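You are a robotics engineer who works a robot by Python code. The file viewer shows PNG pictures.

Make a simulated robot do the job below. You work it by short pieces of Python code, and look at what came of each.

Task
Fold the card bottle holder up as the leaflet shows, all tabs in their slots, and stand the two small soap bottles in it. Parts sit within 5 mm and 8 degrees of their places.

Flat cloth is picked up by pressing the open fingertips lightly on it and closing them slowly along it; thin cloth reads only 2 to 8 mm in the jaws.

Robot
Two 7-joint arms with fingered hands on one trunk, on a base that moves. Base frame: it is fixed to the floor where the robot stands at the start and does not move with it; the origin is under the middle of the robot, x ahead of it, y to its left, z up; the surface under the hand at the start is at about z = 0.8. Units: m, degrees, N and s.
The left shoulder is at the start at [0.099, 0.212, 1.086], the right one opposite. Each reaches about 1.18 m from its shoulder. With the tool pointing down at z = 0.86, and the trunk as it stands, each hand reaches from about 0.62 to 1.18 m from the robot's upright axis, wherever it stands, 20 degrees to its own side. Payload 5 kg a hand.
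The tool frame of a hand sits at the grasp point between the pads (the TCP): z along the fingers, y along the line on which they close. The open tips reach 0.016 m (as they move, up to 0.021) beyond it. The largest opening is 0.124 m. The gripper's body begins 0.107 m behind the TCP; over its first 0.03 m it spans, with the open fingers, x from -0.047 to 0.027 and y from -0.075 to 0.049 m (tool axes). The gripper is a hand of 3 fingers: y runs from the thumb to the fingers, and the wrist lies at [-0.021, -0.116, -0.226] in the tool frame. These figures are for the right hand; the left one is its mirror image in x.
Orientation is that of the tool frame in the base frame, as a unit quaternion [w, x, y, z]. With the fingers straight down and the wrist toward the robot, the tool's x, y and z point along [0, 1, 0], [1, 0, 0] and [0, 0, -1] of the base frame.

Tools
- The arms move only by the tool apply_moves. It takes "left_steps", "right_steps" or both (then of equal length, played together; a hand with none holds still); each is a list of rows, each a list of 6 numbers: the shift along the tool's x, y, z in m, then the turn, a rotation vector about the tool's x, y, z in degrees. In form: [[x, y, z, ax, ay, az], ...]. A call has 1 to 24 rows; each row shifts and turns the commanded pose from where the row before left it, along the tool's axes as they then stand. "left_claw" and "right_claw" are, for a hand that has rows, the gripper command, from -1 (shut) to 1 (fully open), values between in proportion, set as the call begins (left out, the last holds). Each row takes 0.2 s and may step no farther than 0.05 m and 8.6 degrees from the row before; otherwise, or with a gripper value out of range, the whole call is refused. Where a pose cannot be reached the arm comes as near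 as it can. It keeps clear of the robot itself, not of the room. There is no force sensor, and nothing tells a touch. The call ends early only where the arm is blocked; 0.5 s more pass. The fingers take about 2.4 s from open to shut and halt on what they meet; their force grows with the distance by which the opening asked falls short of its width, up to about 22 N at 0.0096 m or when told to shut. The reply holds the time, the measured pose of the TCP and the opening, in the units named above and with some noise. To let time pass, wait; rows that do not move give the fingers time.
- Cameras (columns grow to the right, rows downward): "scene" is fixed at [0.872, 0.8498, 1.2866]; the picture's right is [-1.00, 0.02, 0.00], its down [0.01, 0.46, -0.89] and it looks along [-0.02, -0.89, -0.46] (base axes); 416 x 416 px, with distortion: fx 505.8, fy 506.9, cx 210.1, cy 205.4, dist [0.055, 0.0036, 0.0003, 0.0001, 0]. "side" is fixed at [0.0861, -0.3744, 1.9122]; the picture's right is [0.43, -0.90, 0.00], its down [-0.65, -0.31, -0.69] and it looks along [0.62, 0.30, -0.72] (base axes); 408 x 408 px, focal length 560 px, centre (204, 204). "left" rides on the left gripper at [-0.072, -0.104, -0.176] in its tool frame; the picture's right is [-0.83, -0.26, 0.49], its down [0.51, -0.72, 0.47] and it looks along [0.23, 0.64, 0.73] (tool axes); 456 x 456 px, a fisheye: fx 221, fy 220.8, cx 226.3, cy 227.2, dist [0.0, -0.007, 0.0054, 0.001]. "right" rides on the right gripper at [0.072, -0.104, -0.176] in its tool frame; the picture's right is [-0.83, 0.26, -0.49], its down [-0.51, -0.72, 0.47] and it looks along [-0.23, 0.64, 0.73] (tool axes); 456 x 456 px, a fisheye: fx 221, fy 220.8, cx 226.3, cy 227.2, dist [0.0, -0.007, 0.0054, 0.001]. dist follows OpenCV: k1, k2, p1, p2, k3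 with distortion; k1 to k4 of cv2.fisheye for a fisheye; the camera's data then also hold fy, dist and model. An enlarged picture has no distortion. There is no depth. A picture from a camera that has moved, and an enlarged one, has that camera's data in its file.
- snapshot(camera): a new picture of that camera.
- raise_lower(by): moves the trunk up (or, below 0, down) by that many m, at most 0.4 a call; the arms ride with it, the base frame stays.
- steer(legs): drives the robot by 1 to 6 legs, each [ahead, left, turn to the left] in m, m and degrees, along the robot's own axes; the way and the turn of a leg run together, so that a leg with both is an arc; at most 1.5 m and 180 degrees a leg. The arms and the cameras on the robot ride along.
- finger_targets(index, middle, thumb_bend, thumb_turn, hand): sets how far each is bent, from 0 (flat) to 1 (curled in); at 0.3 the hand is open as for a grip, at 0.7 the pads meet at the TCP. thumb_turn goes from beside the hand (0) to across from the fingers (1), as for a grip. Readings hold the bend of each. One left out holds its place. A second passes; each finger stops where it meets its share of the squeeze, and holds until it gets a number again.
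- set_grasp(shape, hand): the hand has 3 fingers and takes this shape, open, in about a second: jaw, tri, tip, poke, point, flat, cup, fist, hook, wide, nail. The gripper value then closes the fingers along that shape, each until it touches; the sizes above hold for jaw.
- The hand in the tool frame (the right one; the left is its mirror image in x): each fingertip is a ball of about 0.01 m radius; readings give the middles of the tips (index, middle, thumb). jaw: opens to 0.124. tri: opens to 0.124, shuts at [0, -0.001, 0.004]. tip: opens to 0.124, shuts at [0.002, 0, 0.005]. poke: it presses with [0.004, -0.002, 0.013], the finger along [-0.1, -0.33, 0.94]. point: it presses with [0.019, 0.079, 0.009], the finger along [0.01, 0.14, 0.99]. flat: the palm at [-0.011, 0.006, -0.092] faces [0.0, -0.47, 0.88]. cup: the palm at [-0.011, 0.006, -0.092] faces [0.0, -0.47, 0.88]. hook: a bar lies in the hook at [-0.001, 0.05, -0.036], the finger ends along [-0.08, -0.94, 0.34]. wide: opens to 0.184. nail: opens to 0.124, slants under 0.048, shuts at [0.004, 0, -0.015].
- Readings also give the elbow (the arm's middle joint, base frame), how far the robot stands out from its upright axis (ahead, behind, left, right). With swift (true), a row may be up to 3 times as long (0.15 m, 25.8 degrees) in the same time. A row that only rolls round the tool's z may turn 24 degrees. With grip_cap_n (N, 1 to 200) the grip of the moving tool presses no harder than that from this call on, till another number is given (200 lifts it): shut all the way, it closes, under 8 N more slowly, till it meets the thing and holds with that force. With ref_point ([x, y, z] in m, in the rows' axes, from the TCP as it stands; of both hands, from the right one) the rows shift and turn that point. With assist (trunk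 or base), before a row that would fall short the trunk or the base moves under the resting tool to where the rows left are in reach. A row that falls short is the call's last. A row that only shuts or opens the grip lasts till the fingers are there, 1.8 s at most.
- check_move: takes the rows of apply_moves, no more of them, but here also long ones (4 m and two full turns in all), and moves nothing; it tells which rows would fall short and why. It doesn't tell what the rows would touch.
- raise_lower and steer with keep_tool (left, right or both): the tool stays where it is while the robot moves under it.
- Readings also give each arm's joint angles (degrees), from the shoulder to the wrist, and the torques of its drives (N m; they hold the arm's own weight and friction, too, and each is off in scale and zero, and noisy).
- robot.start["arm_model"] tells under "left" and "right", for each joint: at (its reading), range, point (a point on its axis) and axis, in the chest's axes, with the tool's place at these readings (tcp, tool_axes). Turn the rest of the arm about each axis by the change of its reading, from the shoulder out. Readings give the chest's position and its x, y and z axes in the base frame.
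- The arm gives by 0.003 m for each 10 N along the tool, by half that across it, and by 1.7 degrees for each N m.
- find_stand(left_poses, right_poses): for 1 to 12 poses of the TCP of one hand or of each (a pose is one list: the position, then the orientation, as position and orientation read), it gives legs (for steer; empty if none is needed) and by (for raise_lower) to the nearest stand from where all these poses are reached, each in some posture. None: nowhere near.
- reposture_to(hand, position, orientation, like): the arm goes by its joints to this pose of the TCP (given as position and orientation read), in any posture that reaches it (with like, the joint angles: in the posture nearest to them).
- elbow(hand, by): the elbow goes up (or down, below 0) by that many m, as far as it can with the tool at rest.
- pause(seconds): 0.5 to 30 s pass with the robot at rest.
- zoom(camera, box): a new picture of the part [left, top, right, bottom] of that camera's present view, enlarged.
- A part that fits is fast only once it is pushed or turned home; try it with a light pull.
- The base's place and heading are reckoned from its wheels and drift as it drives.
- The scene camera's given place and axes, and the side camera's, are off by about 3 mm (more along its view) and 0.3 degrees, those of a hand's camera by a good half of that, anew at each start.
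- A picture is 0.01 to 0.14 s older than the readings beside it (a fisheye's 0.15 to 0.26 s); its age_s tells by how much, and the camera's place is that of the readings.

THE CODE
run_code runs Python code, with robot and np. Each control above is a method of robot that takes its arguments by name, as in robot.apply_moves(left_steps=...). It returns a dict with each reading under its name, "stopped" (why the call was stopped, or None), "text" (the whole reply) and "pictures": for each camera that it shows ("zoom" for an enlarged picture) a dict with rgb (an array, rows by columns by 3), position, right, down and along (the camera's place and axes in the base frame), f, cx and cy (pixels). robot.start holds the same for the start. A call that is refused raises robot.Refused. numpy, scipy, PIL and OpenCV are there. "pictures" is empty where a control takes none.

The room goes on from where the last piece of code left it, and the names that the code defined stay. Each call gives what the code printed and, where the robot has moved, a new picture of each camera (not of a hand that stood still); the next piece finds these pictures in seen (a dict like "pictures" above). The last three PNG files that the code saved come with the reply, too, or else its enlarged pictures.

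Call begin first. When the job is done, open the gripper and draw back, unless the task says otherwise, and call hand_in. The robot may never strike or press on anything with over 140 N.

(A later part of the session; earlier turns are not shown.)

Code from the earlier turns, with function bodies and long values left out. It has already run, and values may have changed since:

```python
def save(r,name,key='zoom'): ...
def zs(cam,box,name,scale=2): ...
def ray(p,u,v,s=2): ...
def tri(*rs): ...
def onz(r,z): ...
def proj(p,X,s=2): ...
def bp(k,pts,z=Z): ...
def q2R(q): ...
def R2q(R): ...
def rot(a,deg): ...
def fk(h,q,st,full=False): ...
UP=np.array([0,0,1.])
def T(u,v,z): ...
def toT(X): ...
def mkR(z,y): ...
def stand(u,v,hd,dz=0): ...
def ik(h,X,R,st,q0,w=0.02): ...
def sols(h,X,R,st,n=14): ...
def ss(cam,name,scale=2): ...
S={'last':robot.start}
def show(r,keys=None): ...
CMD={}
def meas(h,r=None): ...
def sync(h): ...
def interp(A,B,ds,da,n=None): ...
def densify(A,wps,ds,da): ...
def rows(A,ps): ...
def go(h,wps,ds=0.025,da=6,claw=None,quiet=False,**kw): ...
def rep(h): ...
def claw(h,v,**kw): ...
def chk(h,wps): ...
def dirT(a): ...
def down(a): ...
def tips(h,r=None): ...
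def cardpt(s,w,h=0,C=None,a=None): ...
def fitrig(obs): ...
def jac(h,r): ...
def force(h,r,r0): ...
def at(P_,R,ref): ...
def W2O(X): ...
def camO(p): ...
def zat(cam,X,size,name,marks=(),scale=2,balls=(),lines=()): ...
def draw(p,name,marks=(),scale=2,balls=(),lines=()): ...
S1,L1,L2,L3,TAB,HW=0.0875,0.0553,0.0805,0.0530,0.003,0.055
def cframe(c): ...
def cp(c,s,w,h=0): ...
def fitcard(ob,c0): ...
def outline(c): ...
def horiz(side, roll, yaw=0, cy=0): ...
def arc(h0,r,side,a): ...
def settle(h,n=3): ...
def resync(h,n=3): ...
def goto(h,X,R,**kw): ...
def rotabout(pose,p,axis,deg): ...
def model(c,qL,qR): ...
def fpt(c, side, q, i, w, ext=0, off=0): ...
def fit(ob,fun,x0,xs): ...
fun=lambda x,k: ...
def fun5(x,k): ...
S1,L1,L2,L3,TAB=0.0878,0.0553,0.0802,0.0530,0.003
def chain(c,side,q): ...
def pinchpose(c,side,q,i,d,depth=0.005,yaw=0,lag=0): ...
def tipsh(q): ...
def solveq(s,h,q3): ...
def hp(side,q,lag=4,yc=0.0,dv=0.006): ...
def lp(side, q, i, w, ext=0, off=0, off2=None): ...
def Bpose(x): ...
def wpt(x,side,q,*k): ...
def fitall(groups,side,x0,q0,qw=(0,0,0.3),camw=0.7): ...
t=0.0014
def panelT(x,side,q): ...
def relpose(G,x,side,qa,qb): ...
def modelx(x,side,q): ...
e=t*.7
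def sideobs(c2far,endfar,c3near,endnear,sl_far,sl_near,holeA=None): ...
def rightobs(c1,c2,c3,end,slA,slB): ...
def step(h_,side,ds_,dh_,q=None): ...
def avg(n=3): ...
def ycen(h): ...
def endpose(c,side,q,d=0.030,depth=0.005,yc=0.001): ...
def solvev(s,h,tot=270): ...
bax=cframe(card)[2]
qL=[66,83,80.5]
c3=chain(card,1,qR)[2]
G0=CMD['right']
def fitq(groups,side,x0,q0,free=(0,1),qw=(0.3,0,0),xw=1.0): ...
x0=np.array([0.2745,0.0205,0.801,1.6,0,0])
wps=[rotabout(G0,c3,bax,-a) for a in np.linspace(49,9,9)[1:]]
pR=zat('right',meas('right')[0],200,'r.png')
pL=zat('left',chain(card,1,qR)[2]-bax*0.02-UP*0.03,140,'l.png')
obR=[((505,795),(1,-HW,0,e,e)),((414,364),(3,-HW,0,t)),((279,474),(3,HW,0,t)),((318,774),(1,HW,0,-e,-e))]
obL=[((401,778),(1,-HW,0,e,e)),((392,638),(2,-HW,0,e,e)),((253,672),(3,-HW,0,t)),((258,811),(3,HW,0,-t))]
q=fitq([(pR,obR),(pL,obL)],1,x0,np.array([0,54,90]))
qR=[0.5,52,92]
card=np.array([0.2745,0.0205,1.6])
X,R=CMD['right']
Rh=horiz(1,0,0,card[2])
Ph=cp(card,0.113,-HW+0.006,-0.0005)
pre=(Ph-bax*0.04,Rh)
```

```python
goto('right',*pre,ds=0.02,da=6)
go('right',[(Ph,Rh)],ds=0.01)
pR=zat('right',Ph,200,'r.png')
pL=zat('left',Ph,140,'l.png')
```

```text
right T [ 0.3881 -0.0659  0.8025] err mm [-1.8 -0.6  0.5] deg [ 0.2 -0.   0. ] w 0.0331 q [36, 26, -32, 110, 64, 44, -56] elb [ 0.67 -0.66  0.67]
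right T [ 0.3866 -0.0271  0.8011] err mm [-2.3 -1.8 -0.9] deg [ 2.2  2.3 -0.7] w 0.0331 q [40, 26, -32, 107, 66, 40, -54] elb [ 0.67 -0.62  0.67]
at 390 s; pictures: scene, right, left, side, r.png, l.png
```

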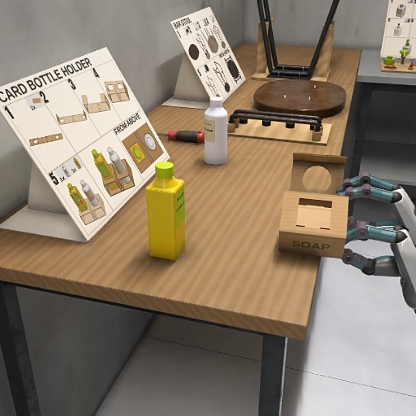

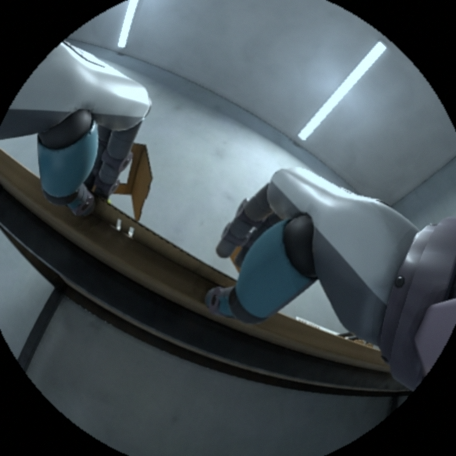

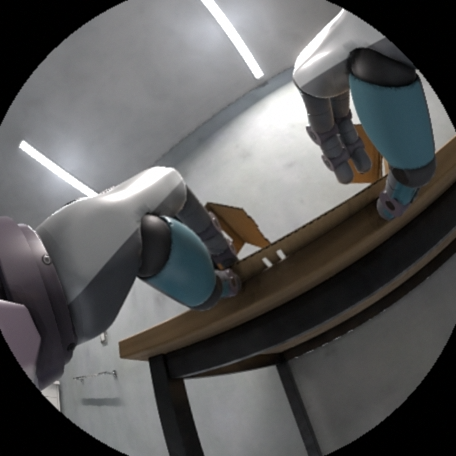

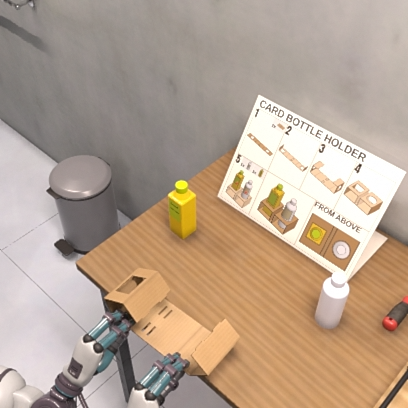

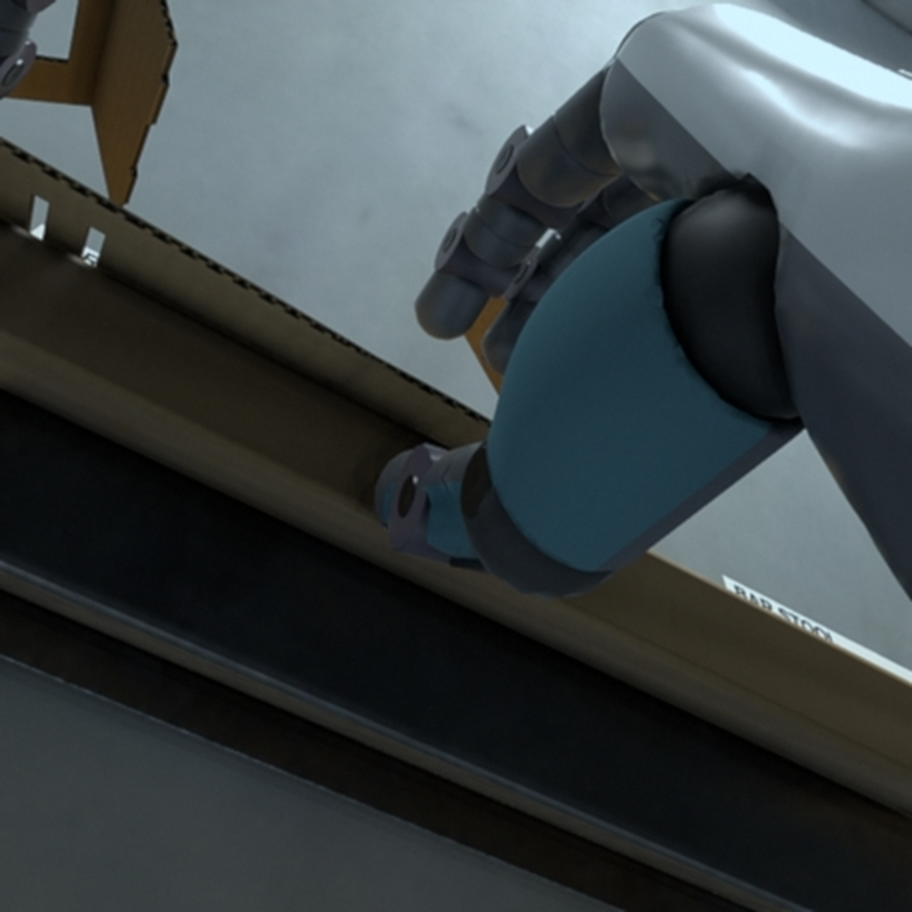

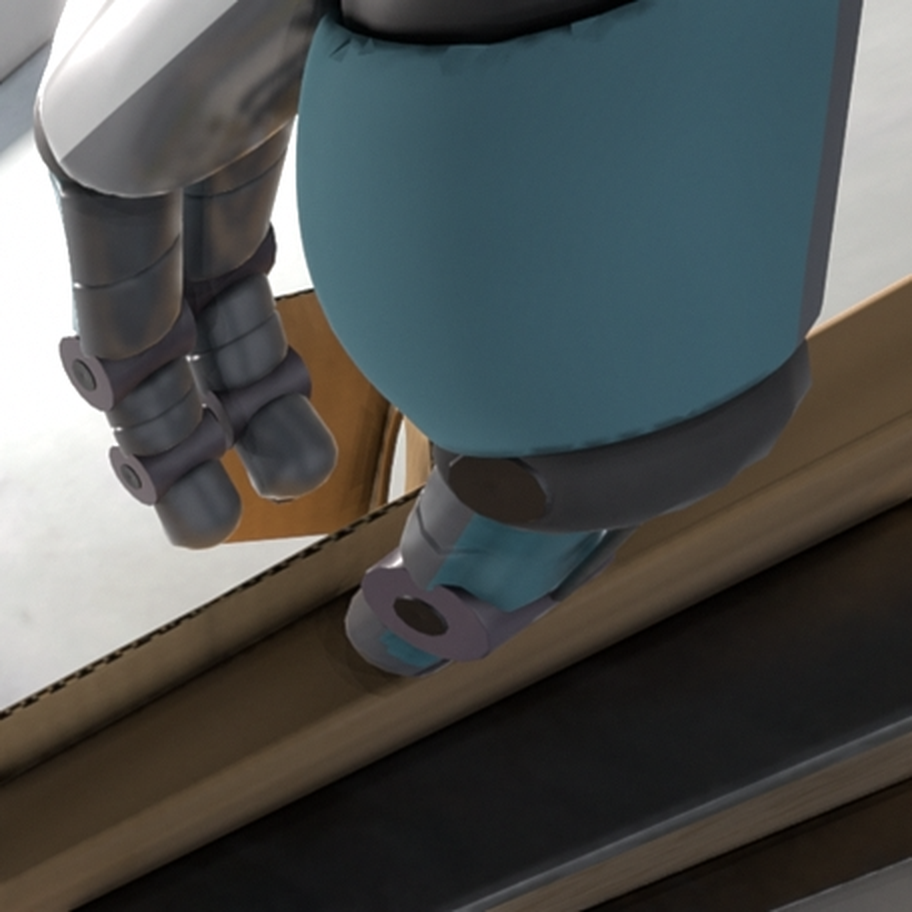

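```python
S['last']=robot.pause(seconds=0.5)
rep('left'); rep('right')
p=zat('side',cp(card,0.03,0,0.02),170,'s.png',lines=model(card,qL,qR))
p=zat('scene',cp(card,0.0,0,0.02),130,'sc.png',lines=model(card,qL,qR))
```

```text
left T [ 0.2265 -0.0284  0.8029] err mm [-1.1  3.7 -1.1] deg [-2.1 -0.5  1.1] w 0.0003 q [59, 30, -61, 104, -97, -67, 109] elb [-0.16 -0.5   0.72]
right T [ 0.3869 -0.0271  0.8012] err mm [-1.9 -1.8 -0.8] deg [ 2.1  2.  -0.5] w 0.0331 q [40, 26, -32, 107, 66, 40, -54] elb [ 0.67 -0.62  0.67]
at 390 s; pictures: scene, left, side, s.png, sc.png
```

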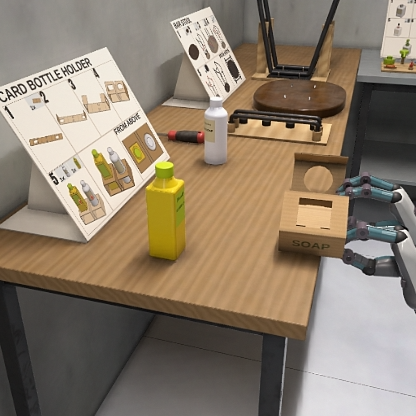

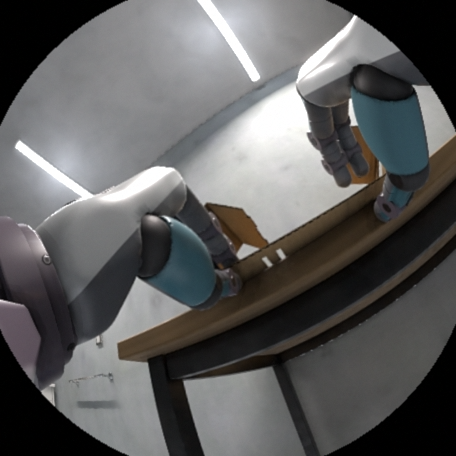

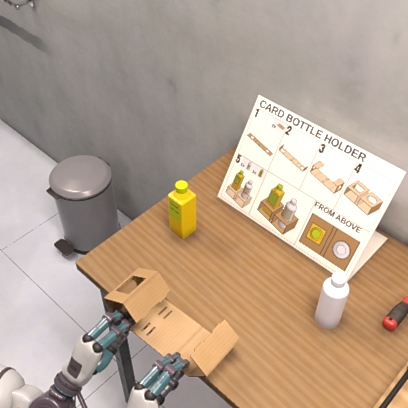

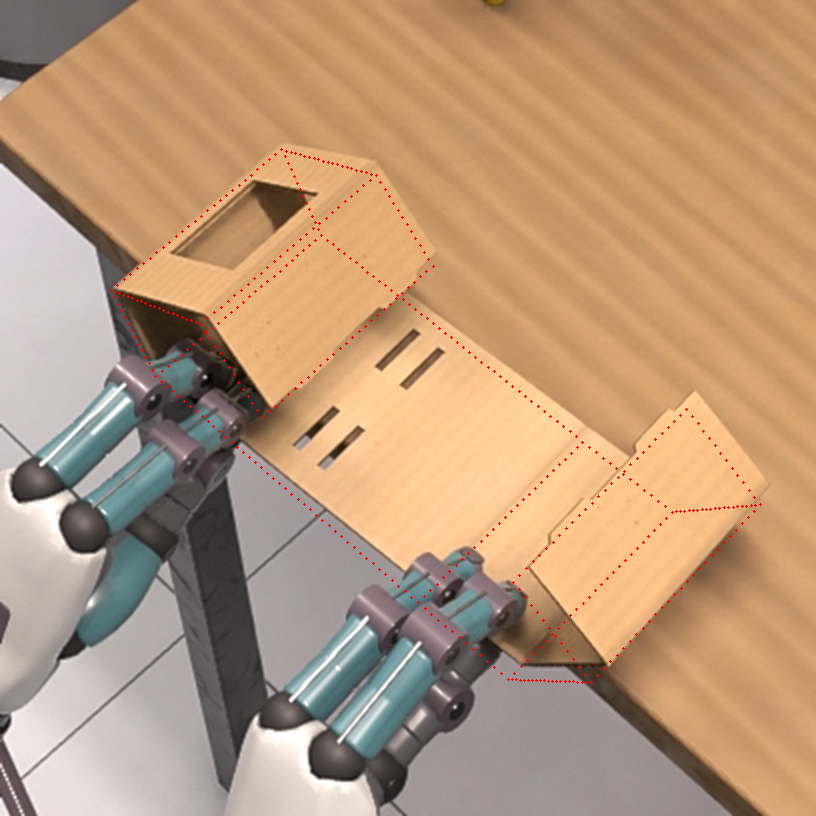

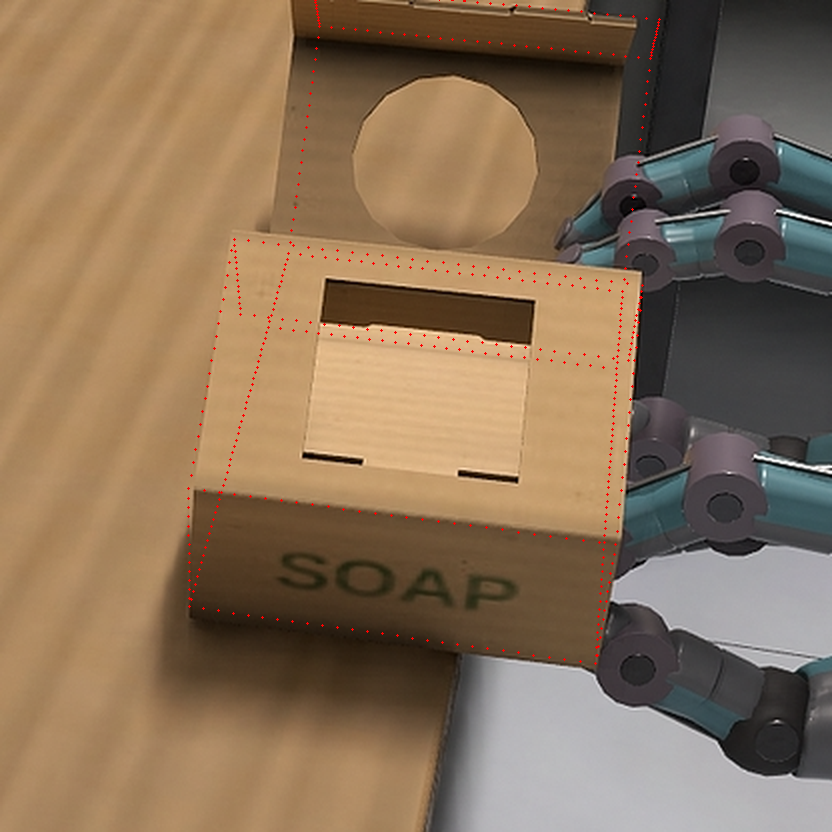

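```python
Rh=horiz(1,0,8,card[2])
go('right',[(Ph-bax*0.002,Rh)],ds=0.01,da=2)
S['last']=robot.pause(seconds=1)
rep('left'); rep('right')
p=zat('side',cp(card,0.03,0,0.02),170,'s.png',lines=model(card,qL,qR))
```

```text
right T [ 0.3877 -0.0279  0.8014] err mm [-1.2 -0.6 -0.6] deg [-0.1 -0.2 -0.3] w 0.0331 q [43, 30, -35, 106, 63, 42, -44] elb [ 0.7  -0.61  0.69]
left T [ 0.2282 -0.0298  0.8034] err mm [ 0.5  2.2 -0.6] deg [-0.2 -0.1 -0.1] w 0.0003 q [58, 30, -60, 105, -95, -66, 108] elb [-0.15 -0.5   0.72]
right T [ 0.3878 -0.0279  0.8015] err mm [-1.1 -0.5 -0.5] deg [-0.  -0.2 -0.2] w 0.0331 q [43, 30, -35, 106, 63, 42, -44] elb [ 0.7  -0.61  0.69]
at 393 s; pictures: scene, right, left, side, s.png
```

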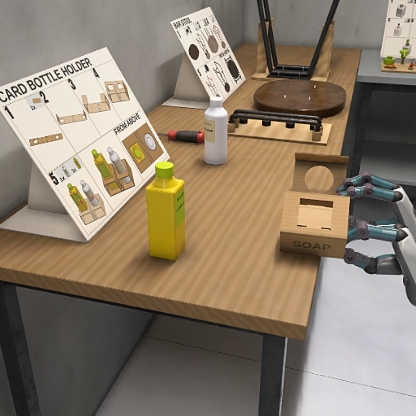

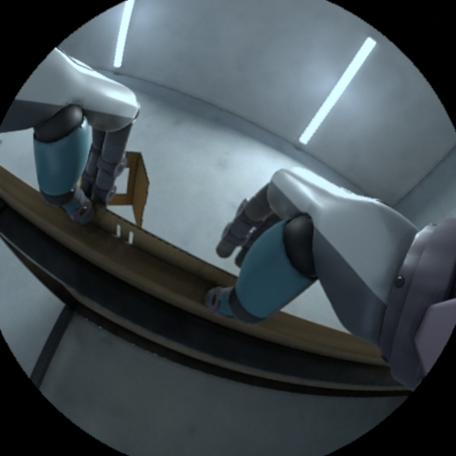

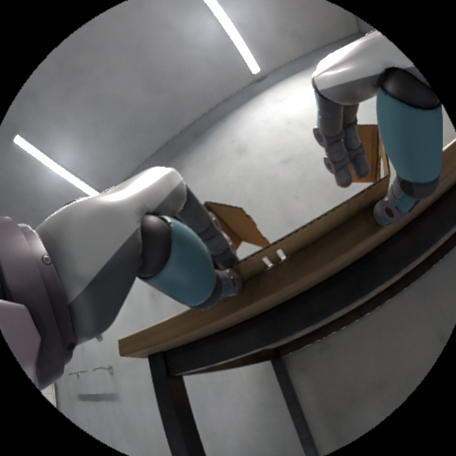

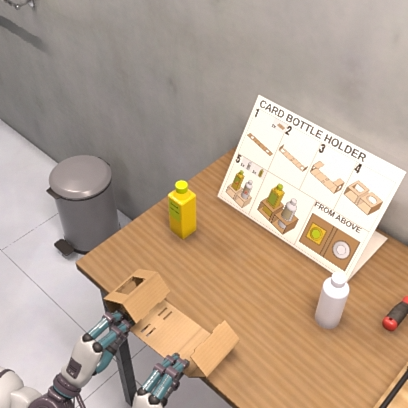

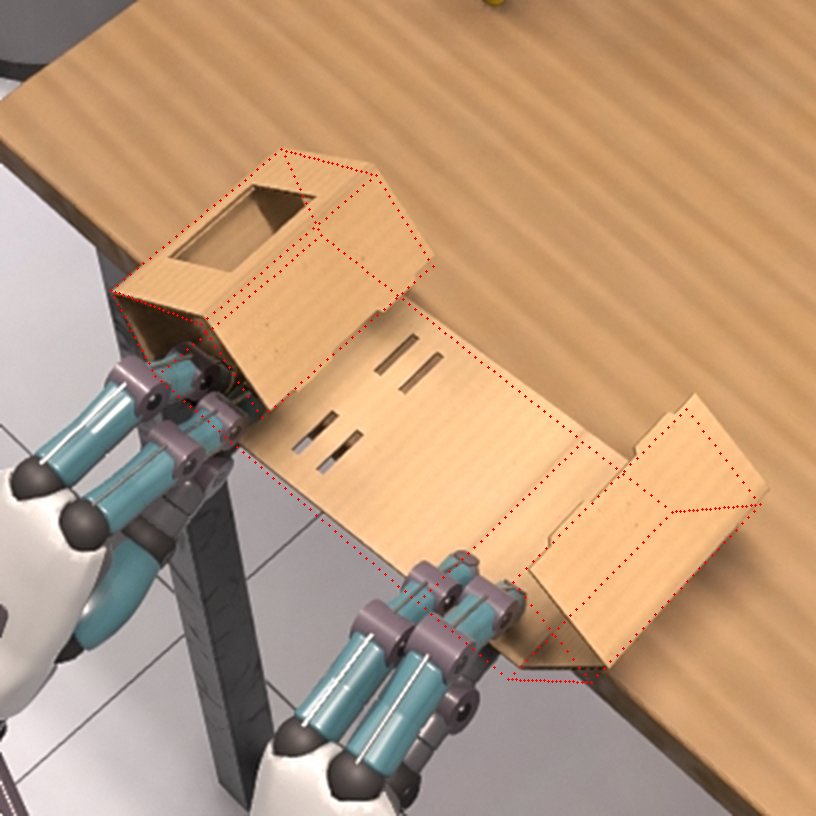

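```python
go('right',[(Ph+bax*0.002+UP*0.001,Rh)],ds=0.01,da=2)
claw('right',-0.8)
claw('right',-1,grip_cap_n=5)
robot.pause(seconds=1)
claw('right',-1,grip_cap_n=200)
print(ycen('right')); rep('right')
claw('left',-0.62)
S['last']=robot.pause(seconds=0.5)
pR=zat('right',cp(card,0,-HW,0.02),160,'r.png')
pL=zat('left',cp(card,0.03,-HW,0.02),200,'l.png')
```

```text
right T [ 0.3866 -0.023   0.8033] err mm [-2.2  0.3  0.3] deg [-0.1 -0.3 -0.2] w 0.0331 q [43, 30, -35, 105, 63, 42, -44] elb [ 0.7  -0.6   0.69]
right w 0.0143 [0.68, 0.67, 0.65, 1.0] [[0.0081, 0.0127, 0.004], [-0.0154, 0.0154, 0.0035], [0.0, -0.0158, 0.0029]] None
right w 0.0035 [0.7, 0.7, 0.68, 1.0] [[0.0078, 0.0083, 0.0046], [-0.0161, 0.0085, 0.0037], [-0.0001, -0.0122, 0.0031]] None
right w 0.001 [0.71, 0.71, 0.69, 1.0] [[0.0077, 0.0068, 0.0045], [-0.0149, 0.0067, 0.0044], [-0.0005, -0.0098, 0.0028]] None
-0.0015249999999999999
right T [ 0.3865 -0.0233  0.8032] err mm [-2.3 -0.   0.2] deg [-0.1 -0.1 -0.2] w 0.0006 q [43, 30, -35, 105, 63, 42, -44] elb [ 0.7  -0.6   0.69]
left w 0.0243 [0.62, 0.62, 0.62, 1.0] [[-0.0075, 0.0225, 0.0049], [0.0152, 0.0221, 0.0052], [0.0, -0.023, 0.0032]] None
at 400 s; pictures: scene, right, left, side, r.png, l.png
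```

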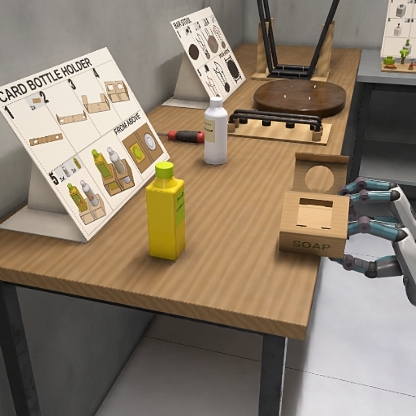

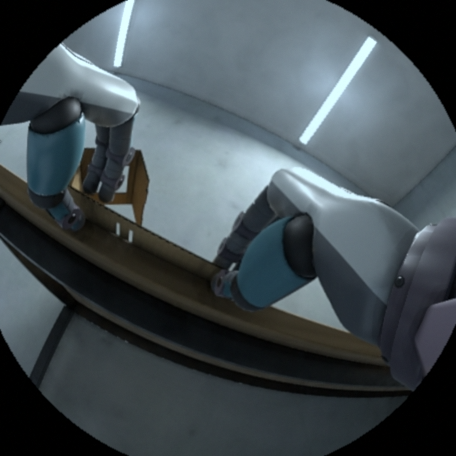

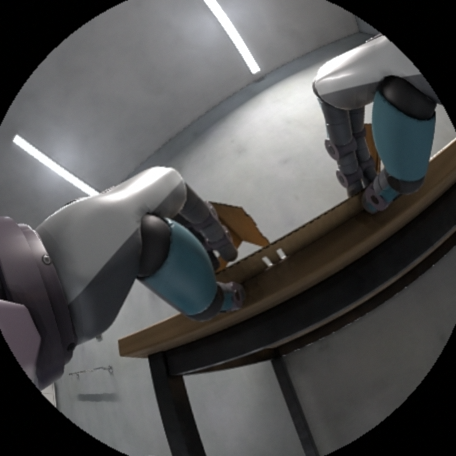

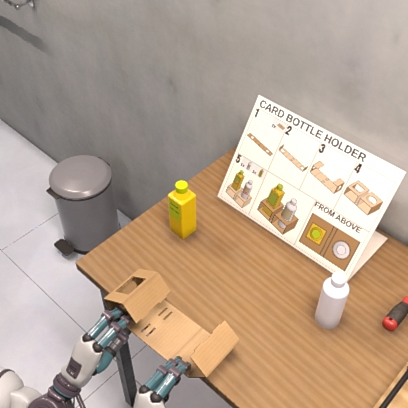

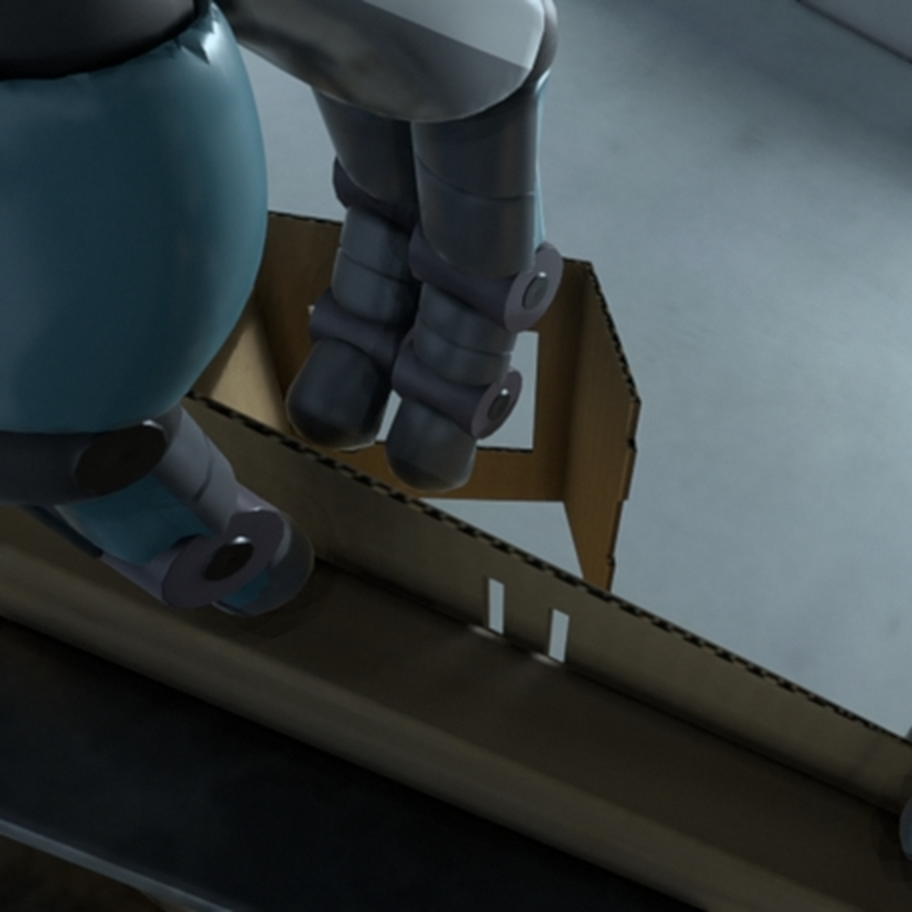

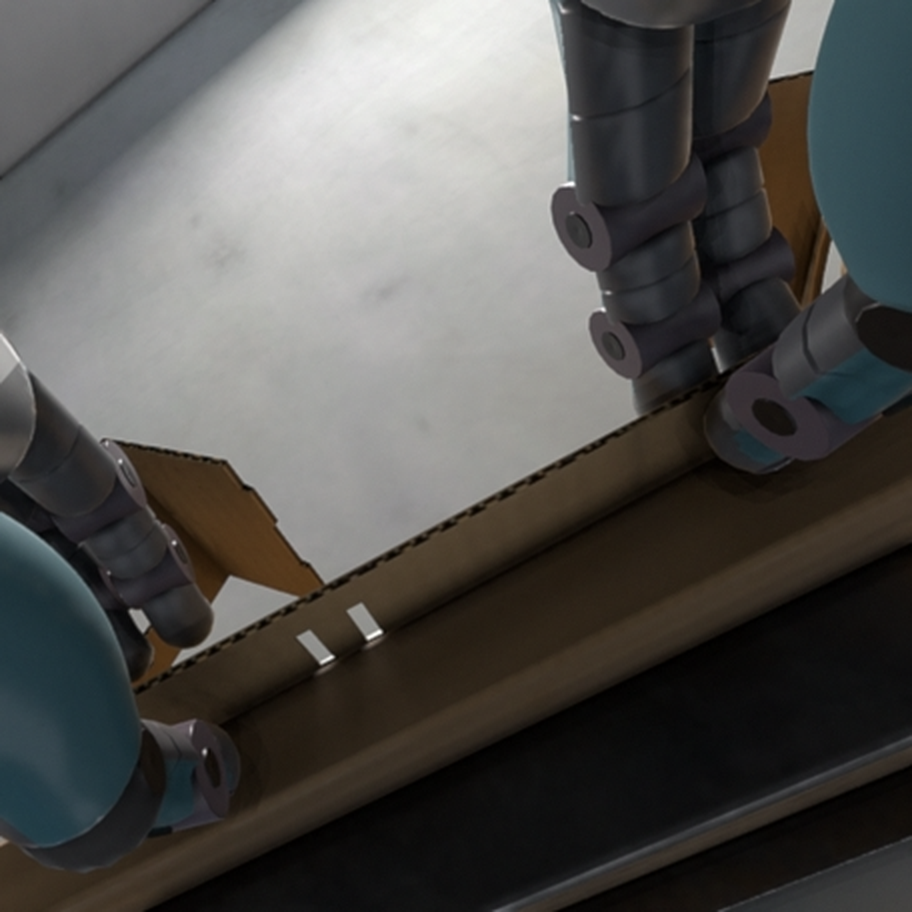

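```python
X,R=meas('left')
resync('left',2)
X,R=CMD['left']
go('left',[(X-bax*0.04,R)],ds=0.012)
pR=zat('right',cp(card,-0.04,-HW,0.03),130,'r.png')
pS=zat('side',cp(card,0.02,0,0.02),150,'s.png')
pL=zat('left',cp(card,-0.03,-HW,0.03),170,'l.png')
```

```text
left T [ 0.2306 -0.071   0.8041] err mm [ 1.3 -1.3  0.9] deg [0. 0. 0.] w 0.0238 q [55, 31, -60, 110, -96, -68, 105] elb [-0.17 -0.53  0.71]
at 402 s; pictures: scene, left, side, r.png, s.png, l.png
```

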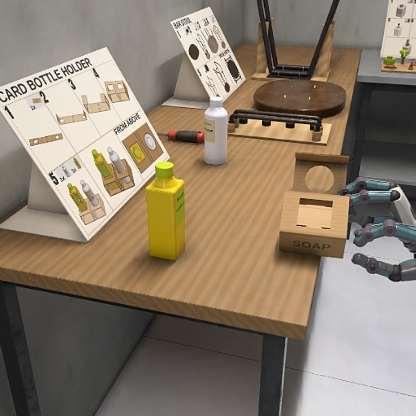

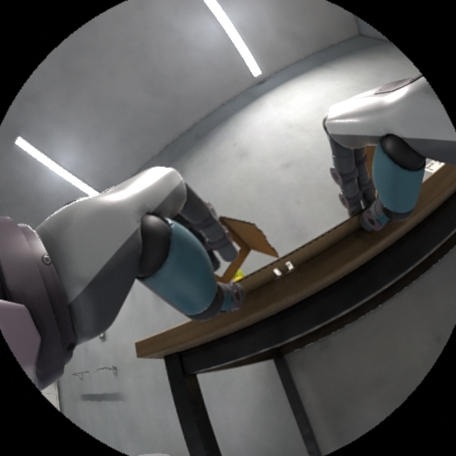

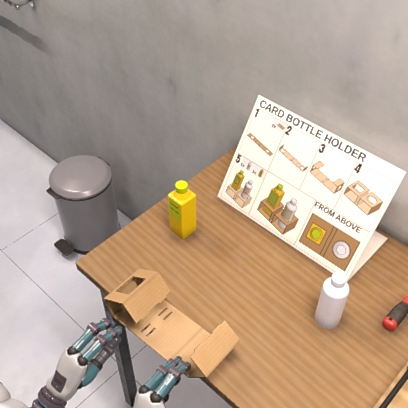

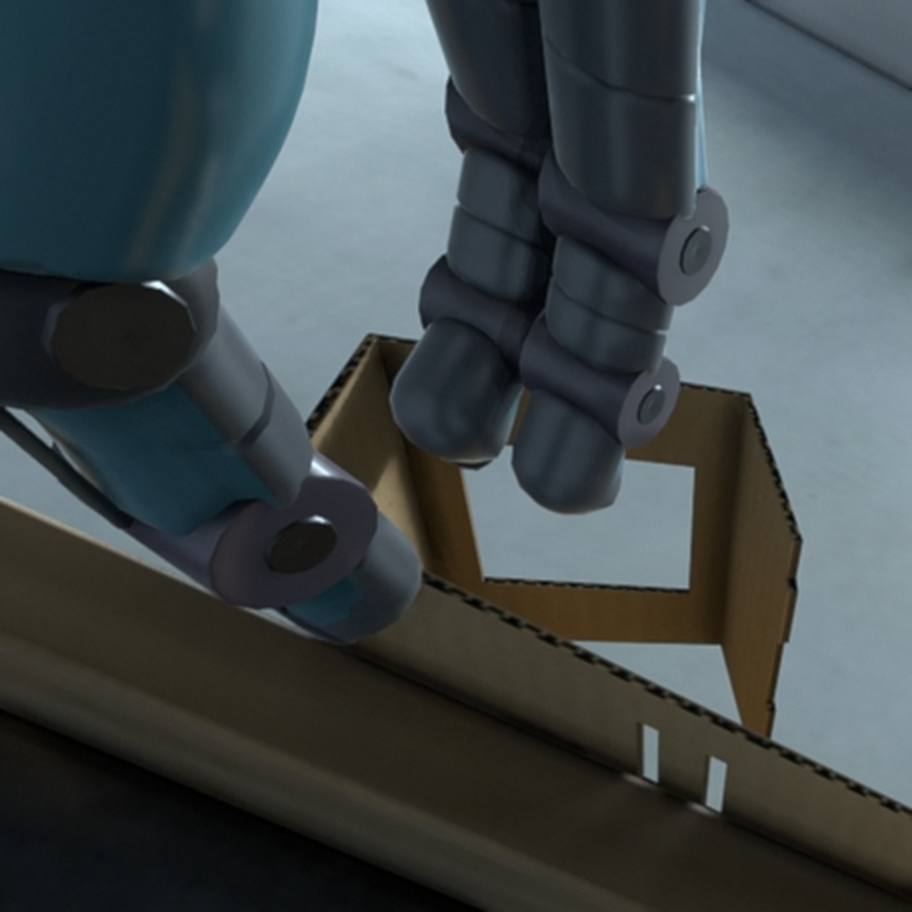

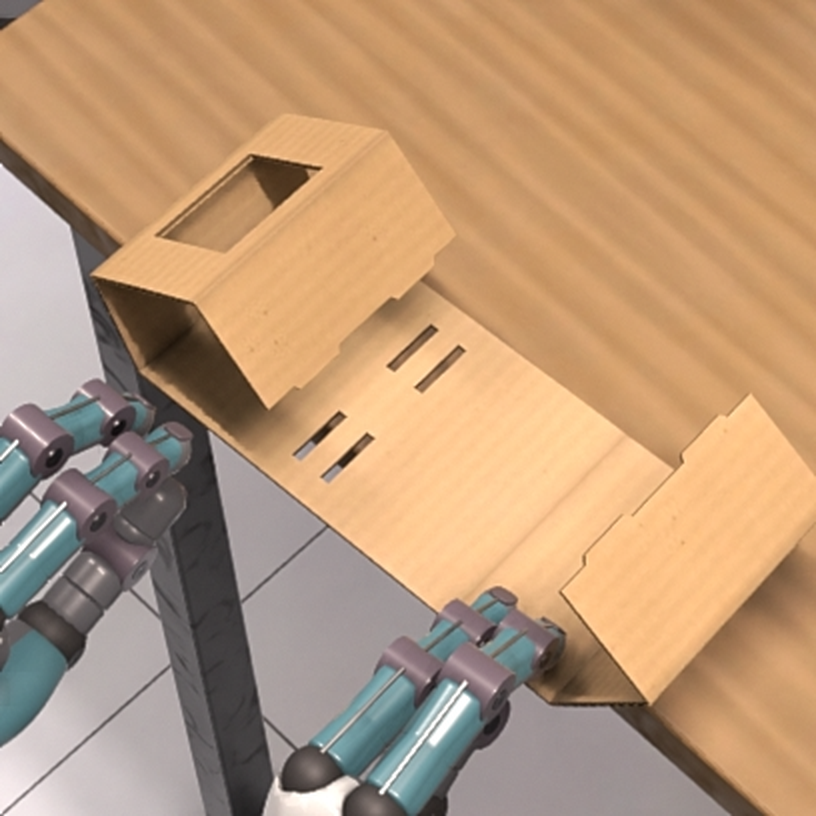

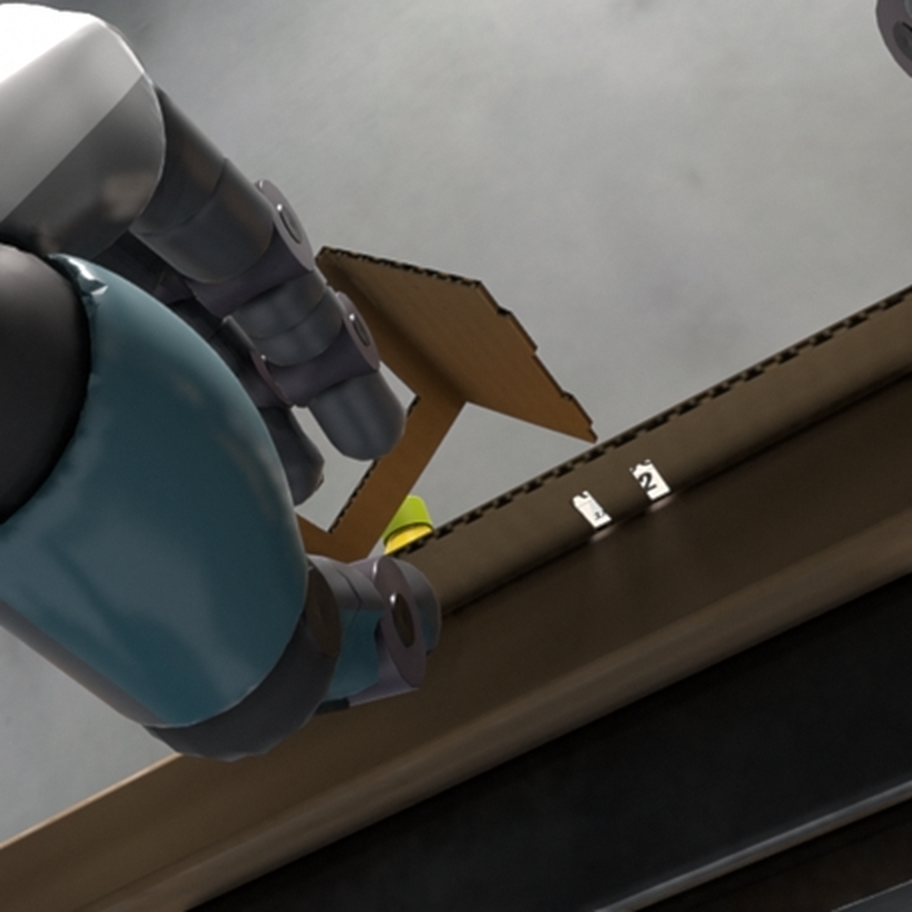

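```python
obS=[((143,374),(0,-HW,0,e,e)),((93,274),(1,-HW,0,e,e)),((287,114),(1,HW,0,e,e)),((196,301),(2,-HW,0,e,e)),((387,130),(2,HW,0,e,e)),((270,408),(3,-HW,0,t)),((455,234),(3,HW,0,t)),((465,350),(-1,0.0418,-0.0102,-t)),((330,482),(-1,-0.0418,-0.0102,-t)),((625,436),(-1,HW,-0.0878,-t)),((553,704),(-1,-HW,-0.1431,0))]
obR=[((372,334),(1,-HW,0,e,e)),((750,393),(2,-HW,0,e,e)),((802,540),(3,-HW,0,t)),((721,643),(2,HW,0,-e,-e)),((639,720),(-1,-0.0418,0.0102,t)),((706,753),(-1,-0.0418,-0.0058,t))]
obL=[((324,246),(2,-HW,0,e,e)),((481,281),(3,-HW,0,t)),((597,440),(3,HW,0,t)),((466,401),(2,HW,0,-e,-e))]
xb,qf=fitall([(pS,obS),(pR,obR),(pL,obL)],-1,np.array([0.2745,0.022,0.801,3,0,0]),np.array([66,83,80.5]),qw=(0,0,0))
```

```text
base [0.2732 0.0214 0.8035] [ 3.2 -0.7 -0.5] q [70.2 75.3 83.6] tip [ 3.8 53.6] camoff [-0.8  1.7  1.1  0.   0.9 -0.4  0.7 -2.6 -0.7]
res [1.4 0.6 2.2 0.4 1.2 0.6 1.1 1.3 0.7 1.4 0.5 0.7 0.7 0.7 0.1 0.4 0.1 0.7 0.9 0.9 1.2]
at 402 s; pictures: none, as the robot has not moved
```

```python
card=np.array([0.2732,0.0214,3.2]); bax=dirT(90+card[2]); qL=list(qf)
def endx(x,side,q,d=0.029,depth=0.006,yc=-0.001):
    R=horiz(side,sum(q)-180,0,x[3]); P=wpt(x,side,q,3,-HW+depth,-(L3-d))
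    return (P-R[:,1]*yc,R)
Ge=endx(xb,-1,qf)
pre=(Ge[0]-bax*0.04,Ge[1])
print(toT(Ge[0]))
xflat=np.array([xb[0],xb[1],0.8015,xb[3],0,0])
fin=endx(xflat,-1,solvev(8.5,5))
chk('left',[pre,Ge,fin])
claw('left',-0.5)
goto('left',*pre,ds=0.015,da=6)
pL=zat('left',Ge[0],200,'l.png',balls=[b+bax*0.04 for b in tips('left')])
pR=zat('right',Ge[0],130,'r.png',balls=[b+bax*0.04 for b in tips('left')])
```

```text
[ 0.2545 -0.0278  0.8801]
every row is in reach
left fingertips at the last pose, as now bent (base frame): [[0.61, 0.009, 0.827], [0.61, 0.01, 0.85], [0.62, 0.053, 0.835]]
left w 0.0271 [0.6, 0.6, 0.61, 1.0] [[-0.0087, 0.0253, 0.0065], [0.0149, 0.0259, 0.0041], [-0.0002, -0.0257, 0.0042]] None
left T [ 0.2585 -0.0695  0.8799] err mm [ 1.7 -1.8 -0.2] deg [ 0.3 -0.1  0. ] w 0.0271 q [66, 41, -63, 124, -70, -44, 48] elb [-0.23 -0.48  0.79]
at 412 s; pictures: scene, left, side, l.png, r.png
```

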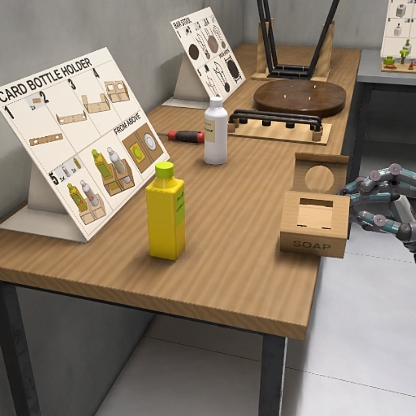

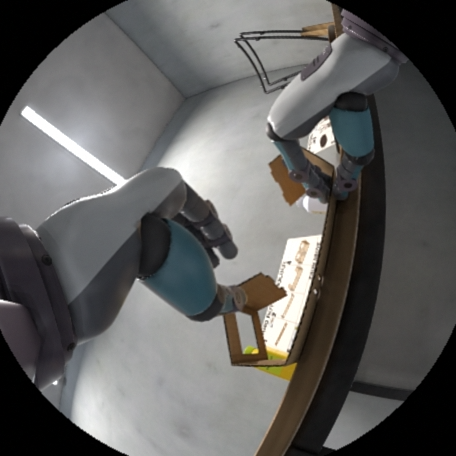

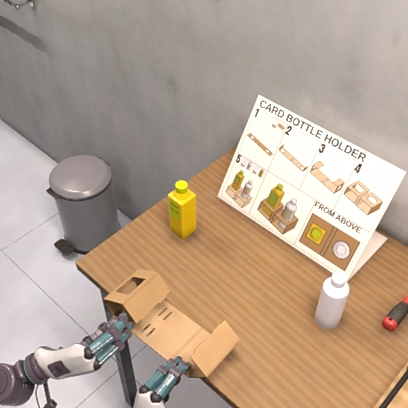

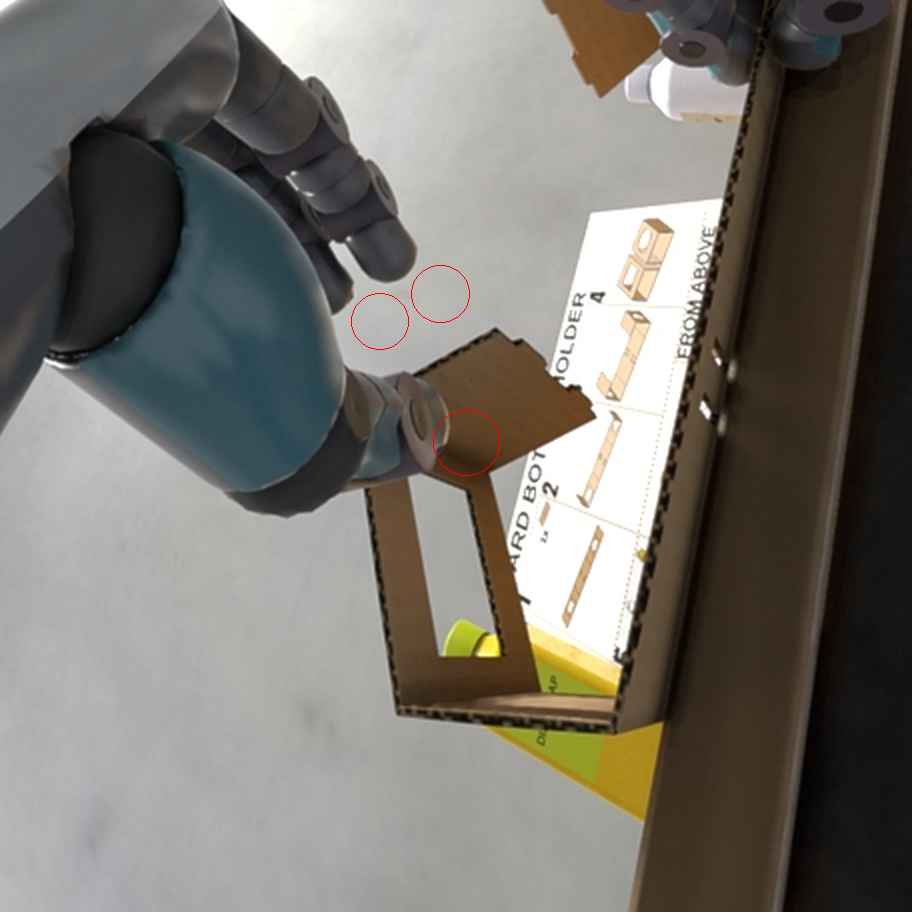

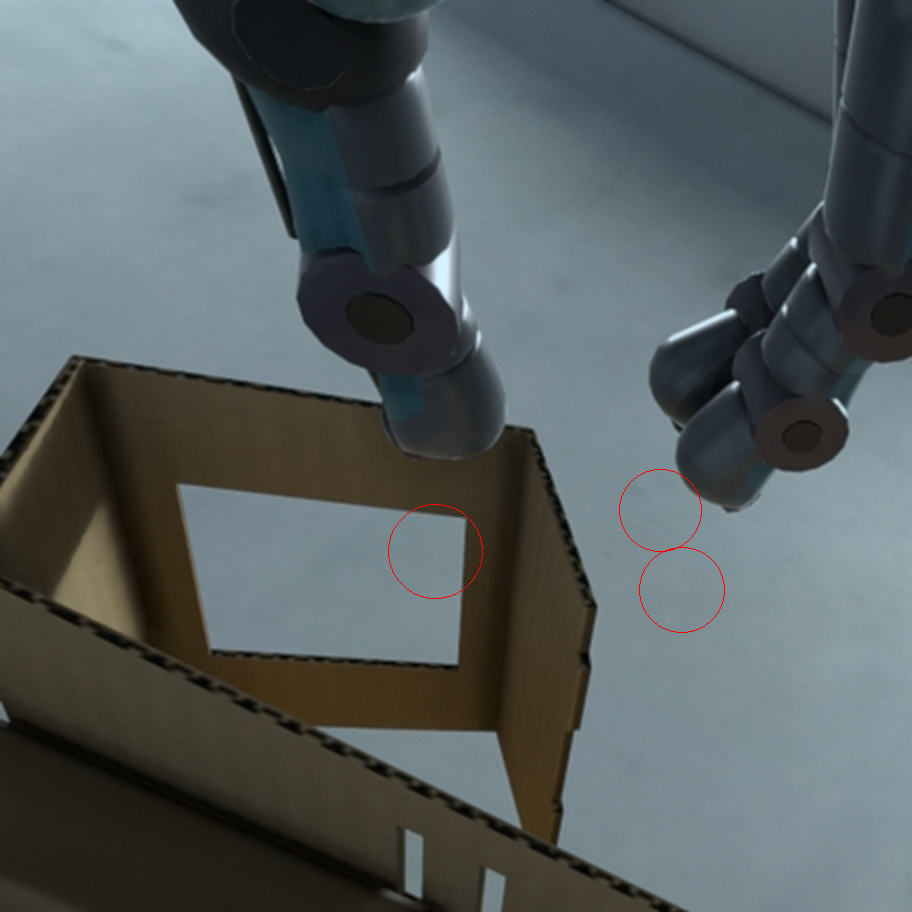

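```python
go('left',[(Ge[0]+bax*0.001,Ge[1])],ds=0.01)
claw('left',-0.8)
claw('left',-1)
print(ycen('left')); rep('left')
pL=zat('left',cp(card,-0.04,-HW,0.04),190,'l.png',lines=modelx(xb,-1,qf))
pR=zat('right',cp(card,-0.04,-HW,0.04),150,'r.png',lines=modelx(xb,-1,qf))
```

```text
left T [ 0.2546 -0.0276  0.8792] err mm [ 0.1 -0.8 -0.9] deg [ 0.3 -0.1  0. ] w 0.0271 q [68, 40, -62, 119, -70, -41, 51] elb [-0.22 -0.46  0.79]
left w 0.0133 [0.66, 0.65, 0.66, 1.0] [[-0.008, 0.0166, 0.0045], [0.0155, 0.017, 0.0051], [0.0001, -0.016, 0.0032]] None
left w 0.0023 [0.7, 0.71, 0.69, 1.0] [[-0.0088, 0.0078, 0.0034], [0.015, 0.0076, 0.003], [0.0, -0.009, 0.0029]] None
-0.000575
left T [ 0.2548 -0.0279  0.8794] err mm [ 0.3 -1.1 -0.7] deg [ 0.3 -0.2 -0.1] w 0.0021 q [68, 40, -62, 119, -70, -41, 51] elb [-0.22 -0.46  0.79]
at 416 s; pictures: scene, left, side, l.png, r.png
```

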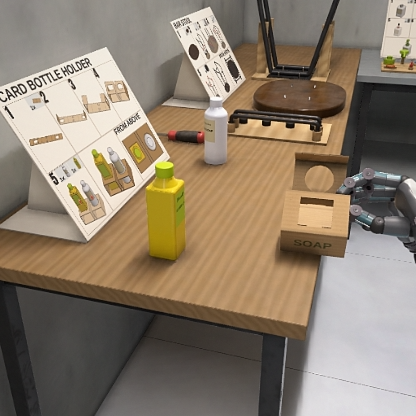

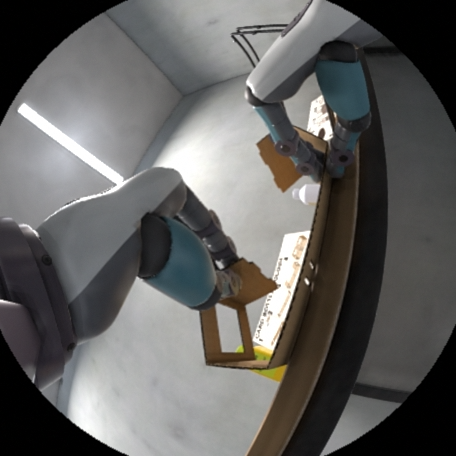

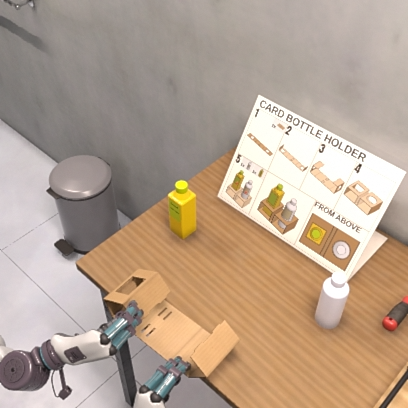

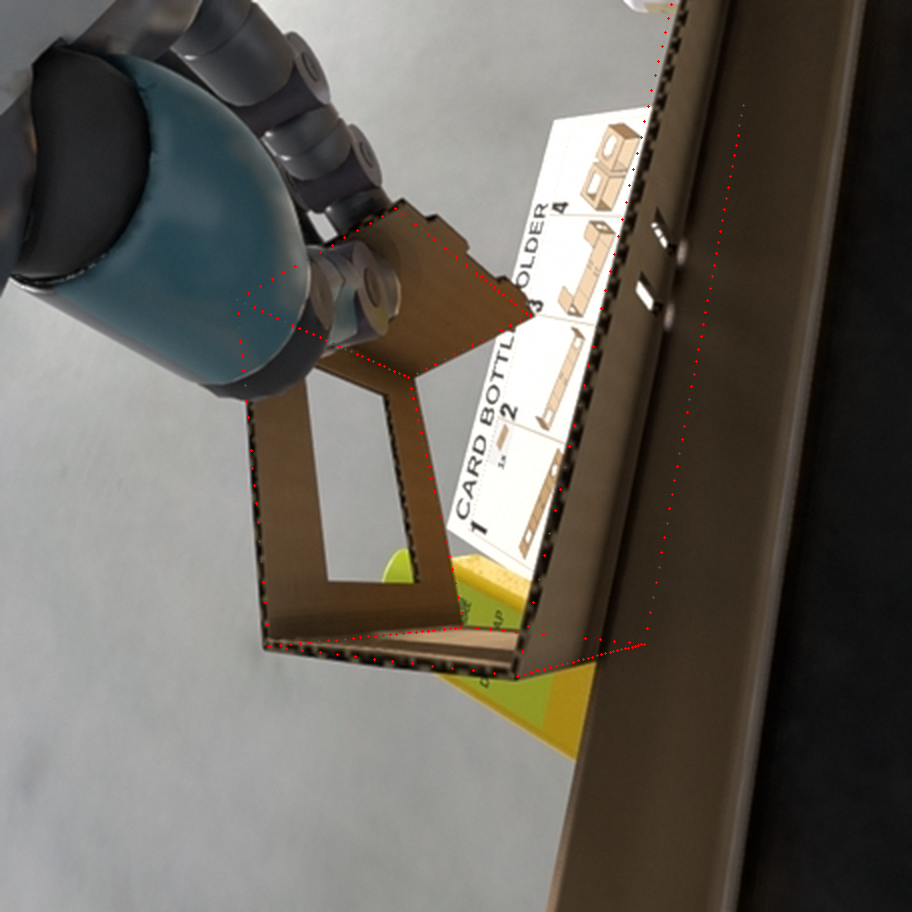

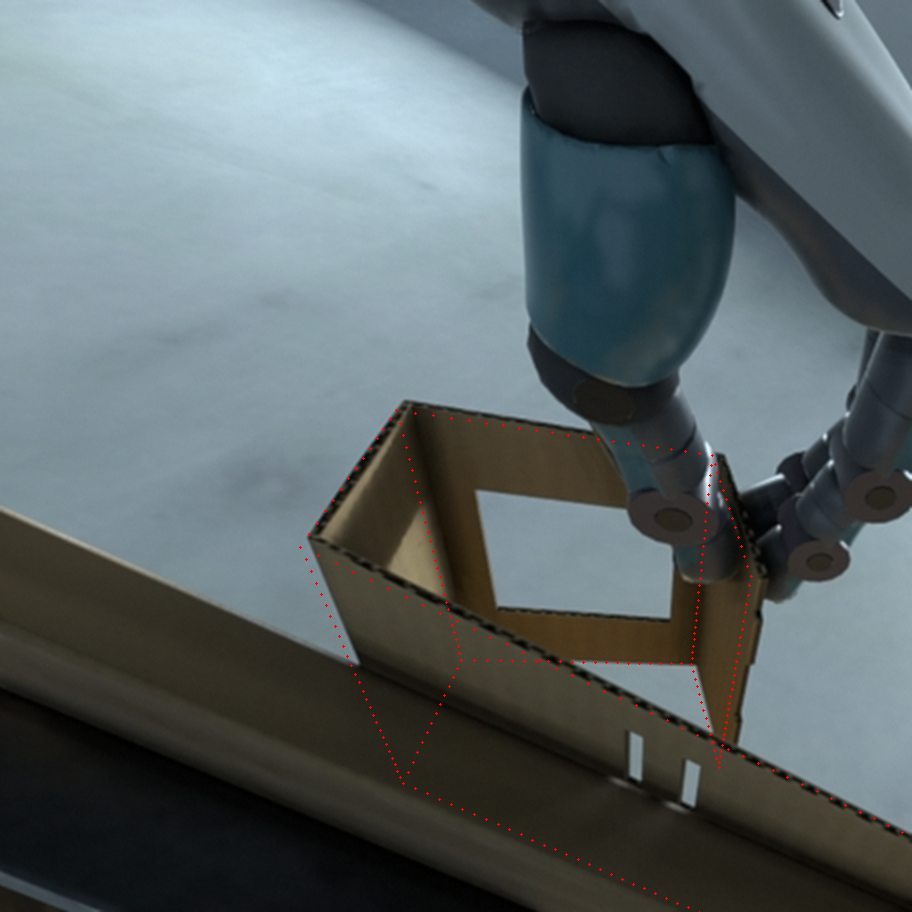

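```python
def wallT(x,side,q):
    o,Rb=Bpose(x); return o+Rb@lp(side,q,3,0), Rb@rot([0,1,0],-side*sum(q))
def relwall(G,xa,side,qa,qb,xb_=None):
    pa,Ra=wallT(xa,side,qa); pb,Rb=wallT(xa if xb_ is None else xb_,side,qb); Rr=Rb@Ra.T
    return pb+Rr@(G[0]-pa),Rr@G[1]
G0=CMD['left']; q0=np.array(qf); x0=xb.copy()
xflat=np.array([xb[0],xb[1],0.8025,xb[3],-0.3,0])
q1=solvev(8.5,10); print(q1)
wps=[relwall(G0,x0,-1,q0,q0+(q1-q0)*a,x0+(xflat-x0)*a) for a in np.linspace(0,1,13)[1:]]
print([tipsh(q0+(q1-q0)*a).round(0).tolist() for a in np.linspace(0,1,7)])
go('left',wps,ds=0.005,da=4)
S['last']=robot.pause(seconds=0.5)
pL=zat('left',cp(card,-0.04,-HW,0.025),170,'l.png')
pR=zat('right',cp(card,-0.04,-HW,0.025),120,'r.png')
pS=zat('side',cp(card,-0.02,0,0.02),110,'s.png')
```

```text
[90.0346 81.2156 98.7498]
[[4.0, 54.0], [3.0, 45.0], [3.0, 38.0], [3.0, 30.0], [4.0, 23.0], [6.0, 16.0], [9.0, 10.0]]
left T [ 0.2692 -0.0266  0.8397] err mm [ 0.8  0.1 -1.6] deg [ 0.3 -0.1  0. ] w 0.0021 q [88, 45, -81, 122, -33, -42, 1] elb [-0.25 -0.4   0.89]
at 419 s; pictures: scene, left, side, l.png, r.png, s.png
```

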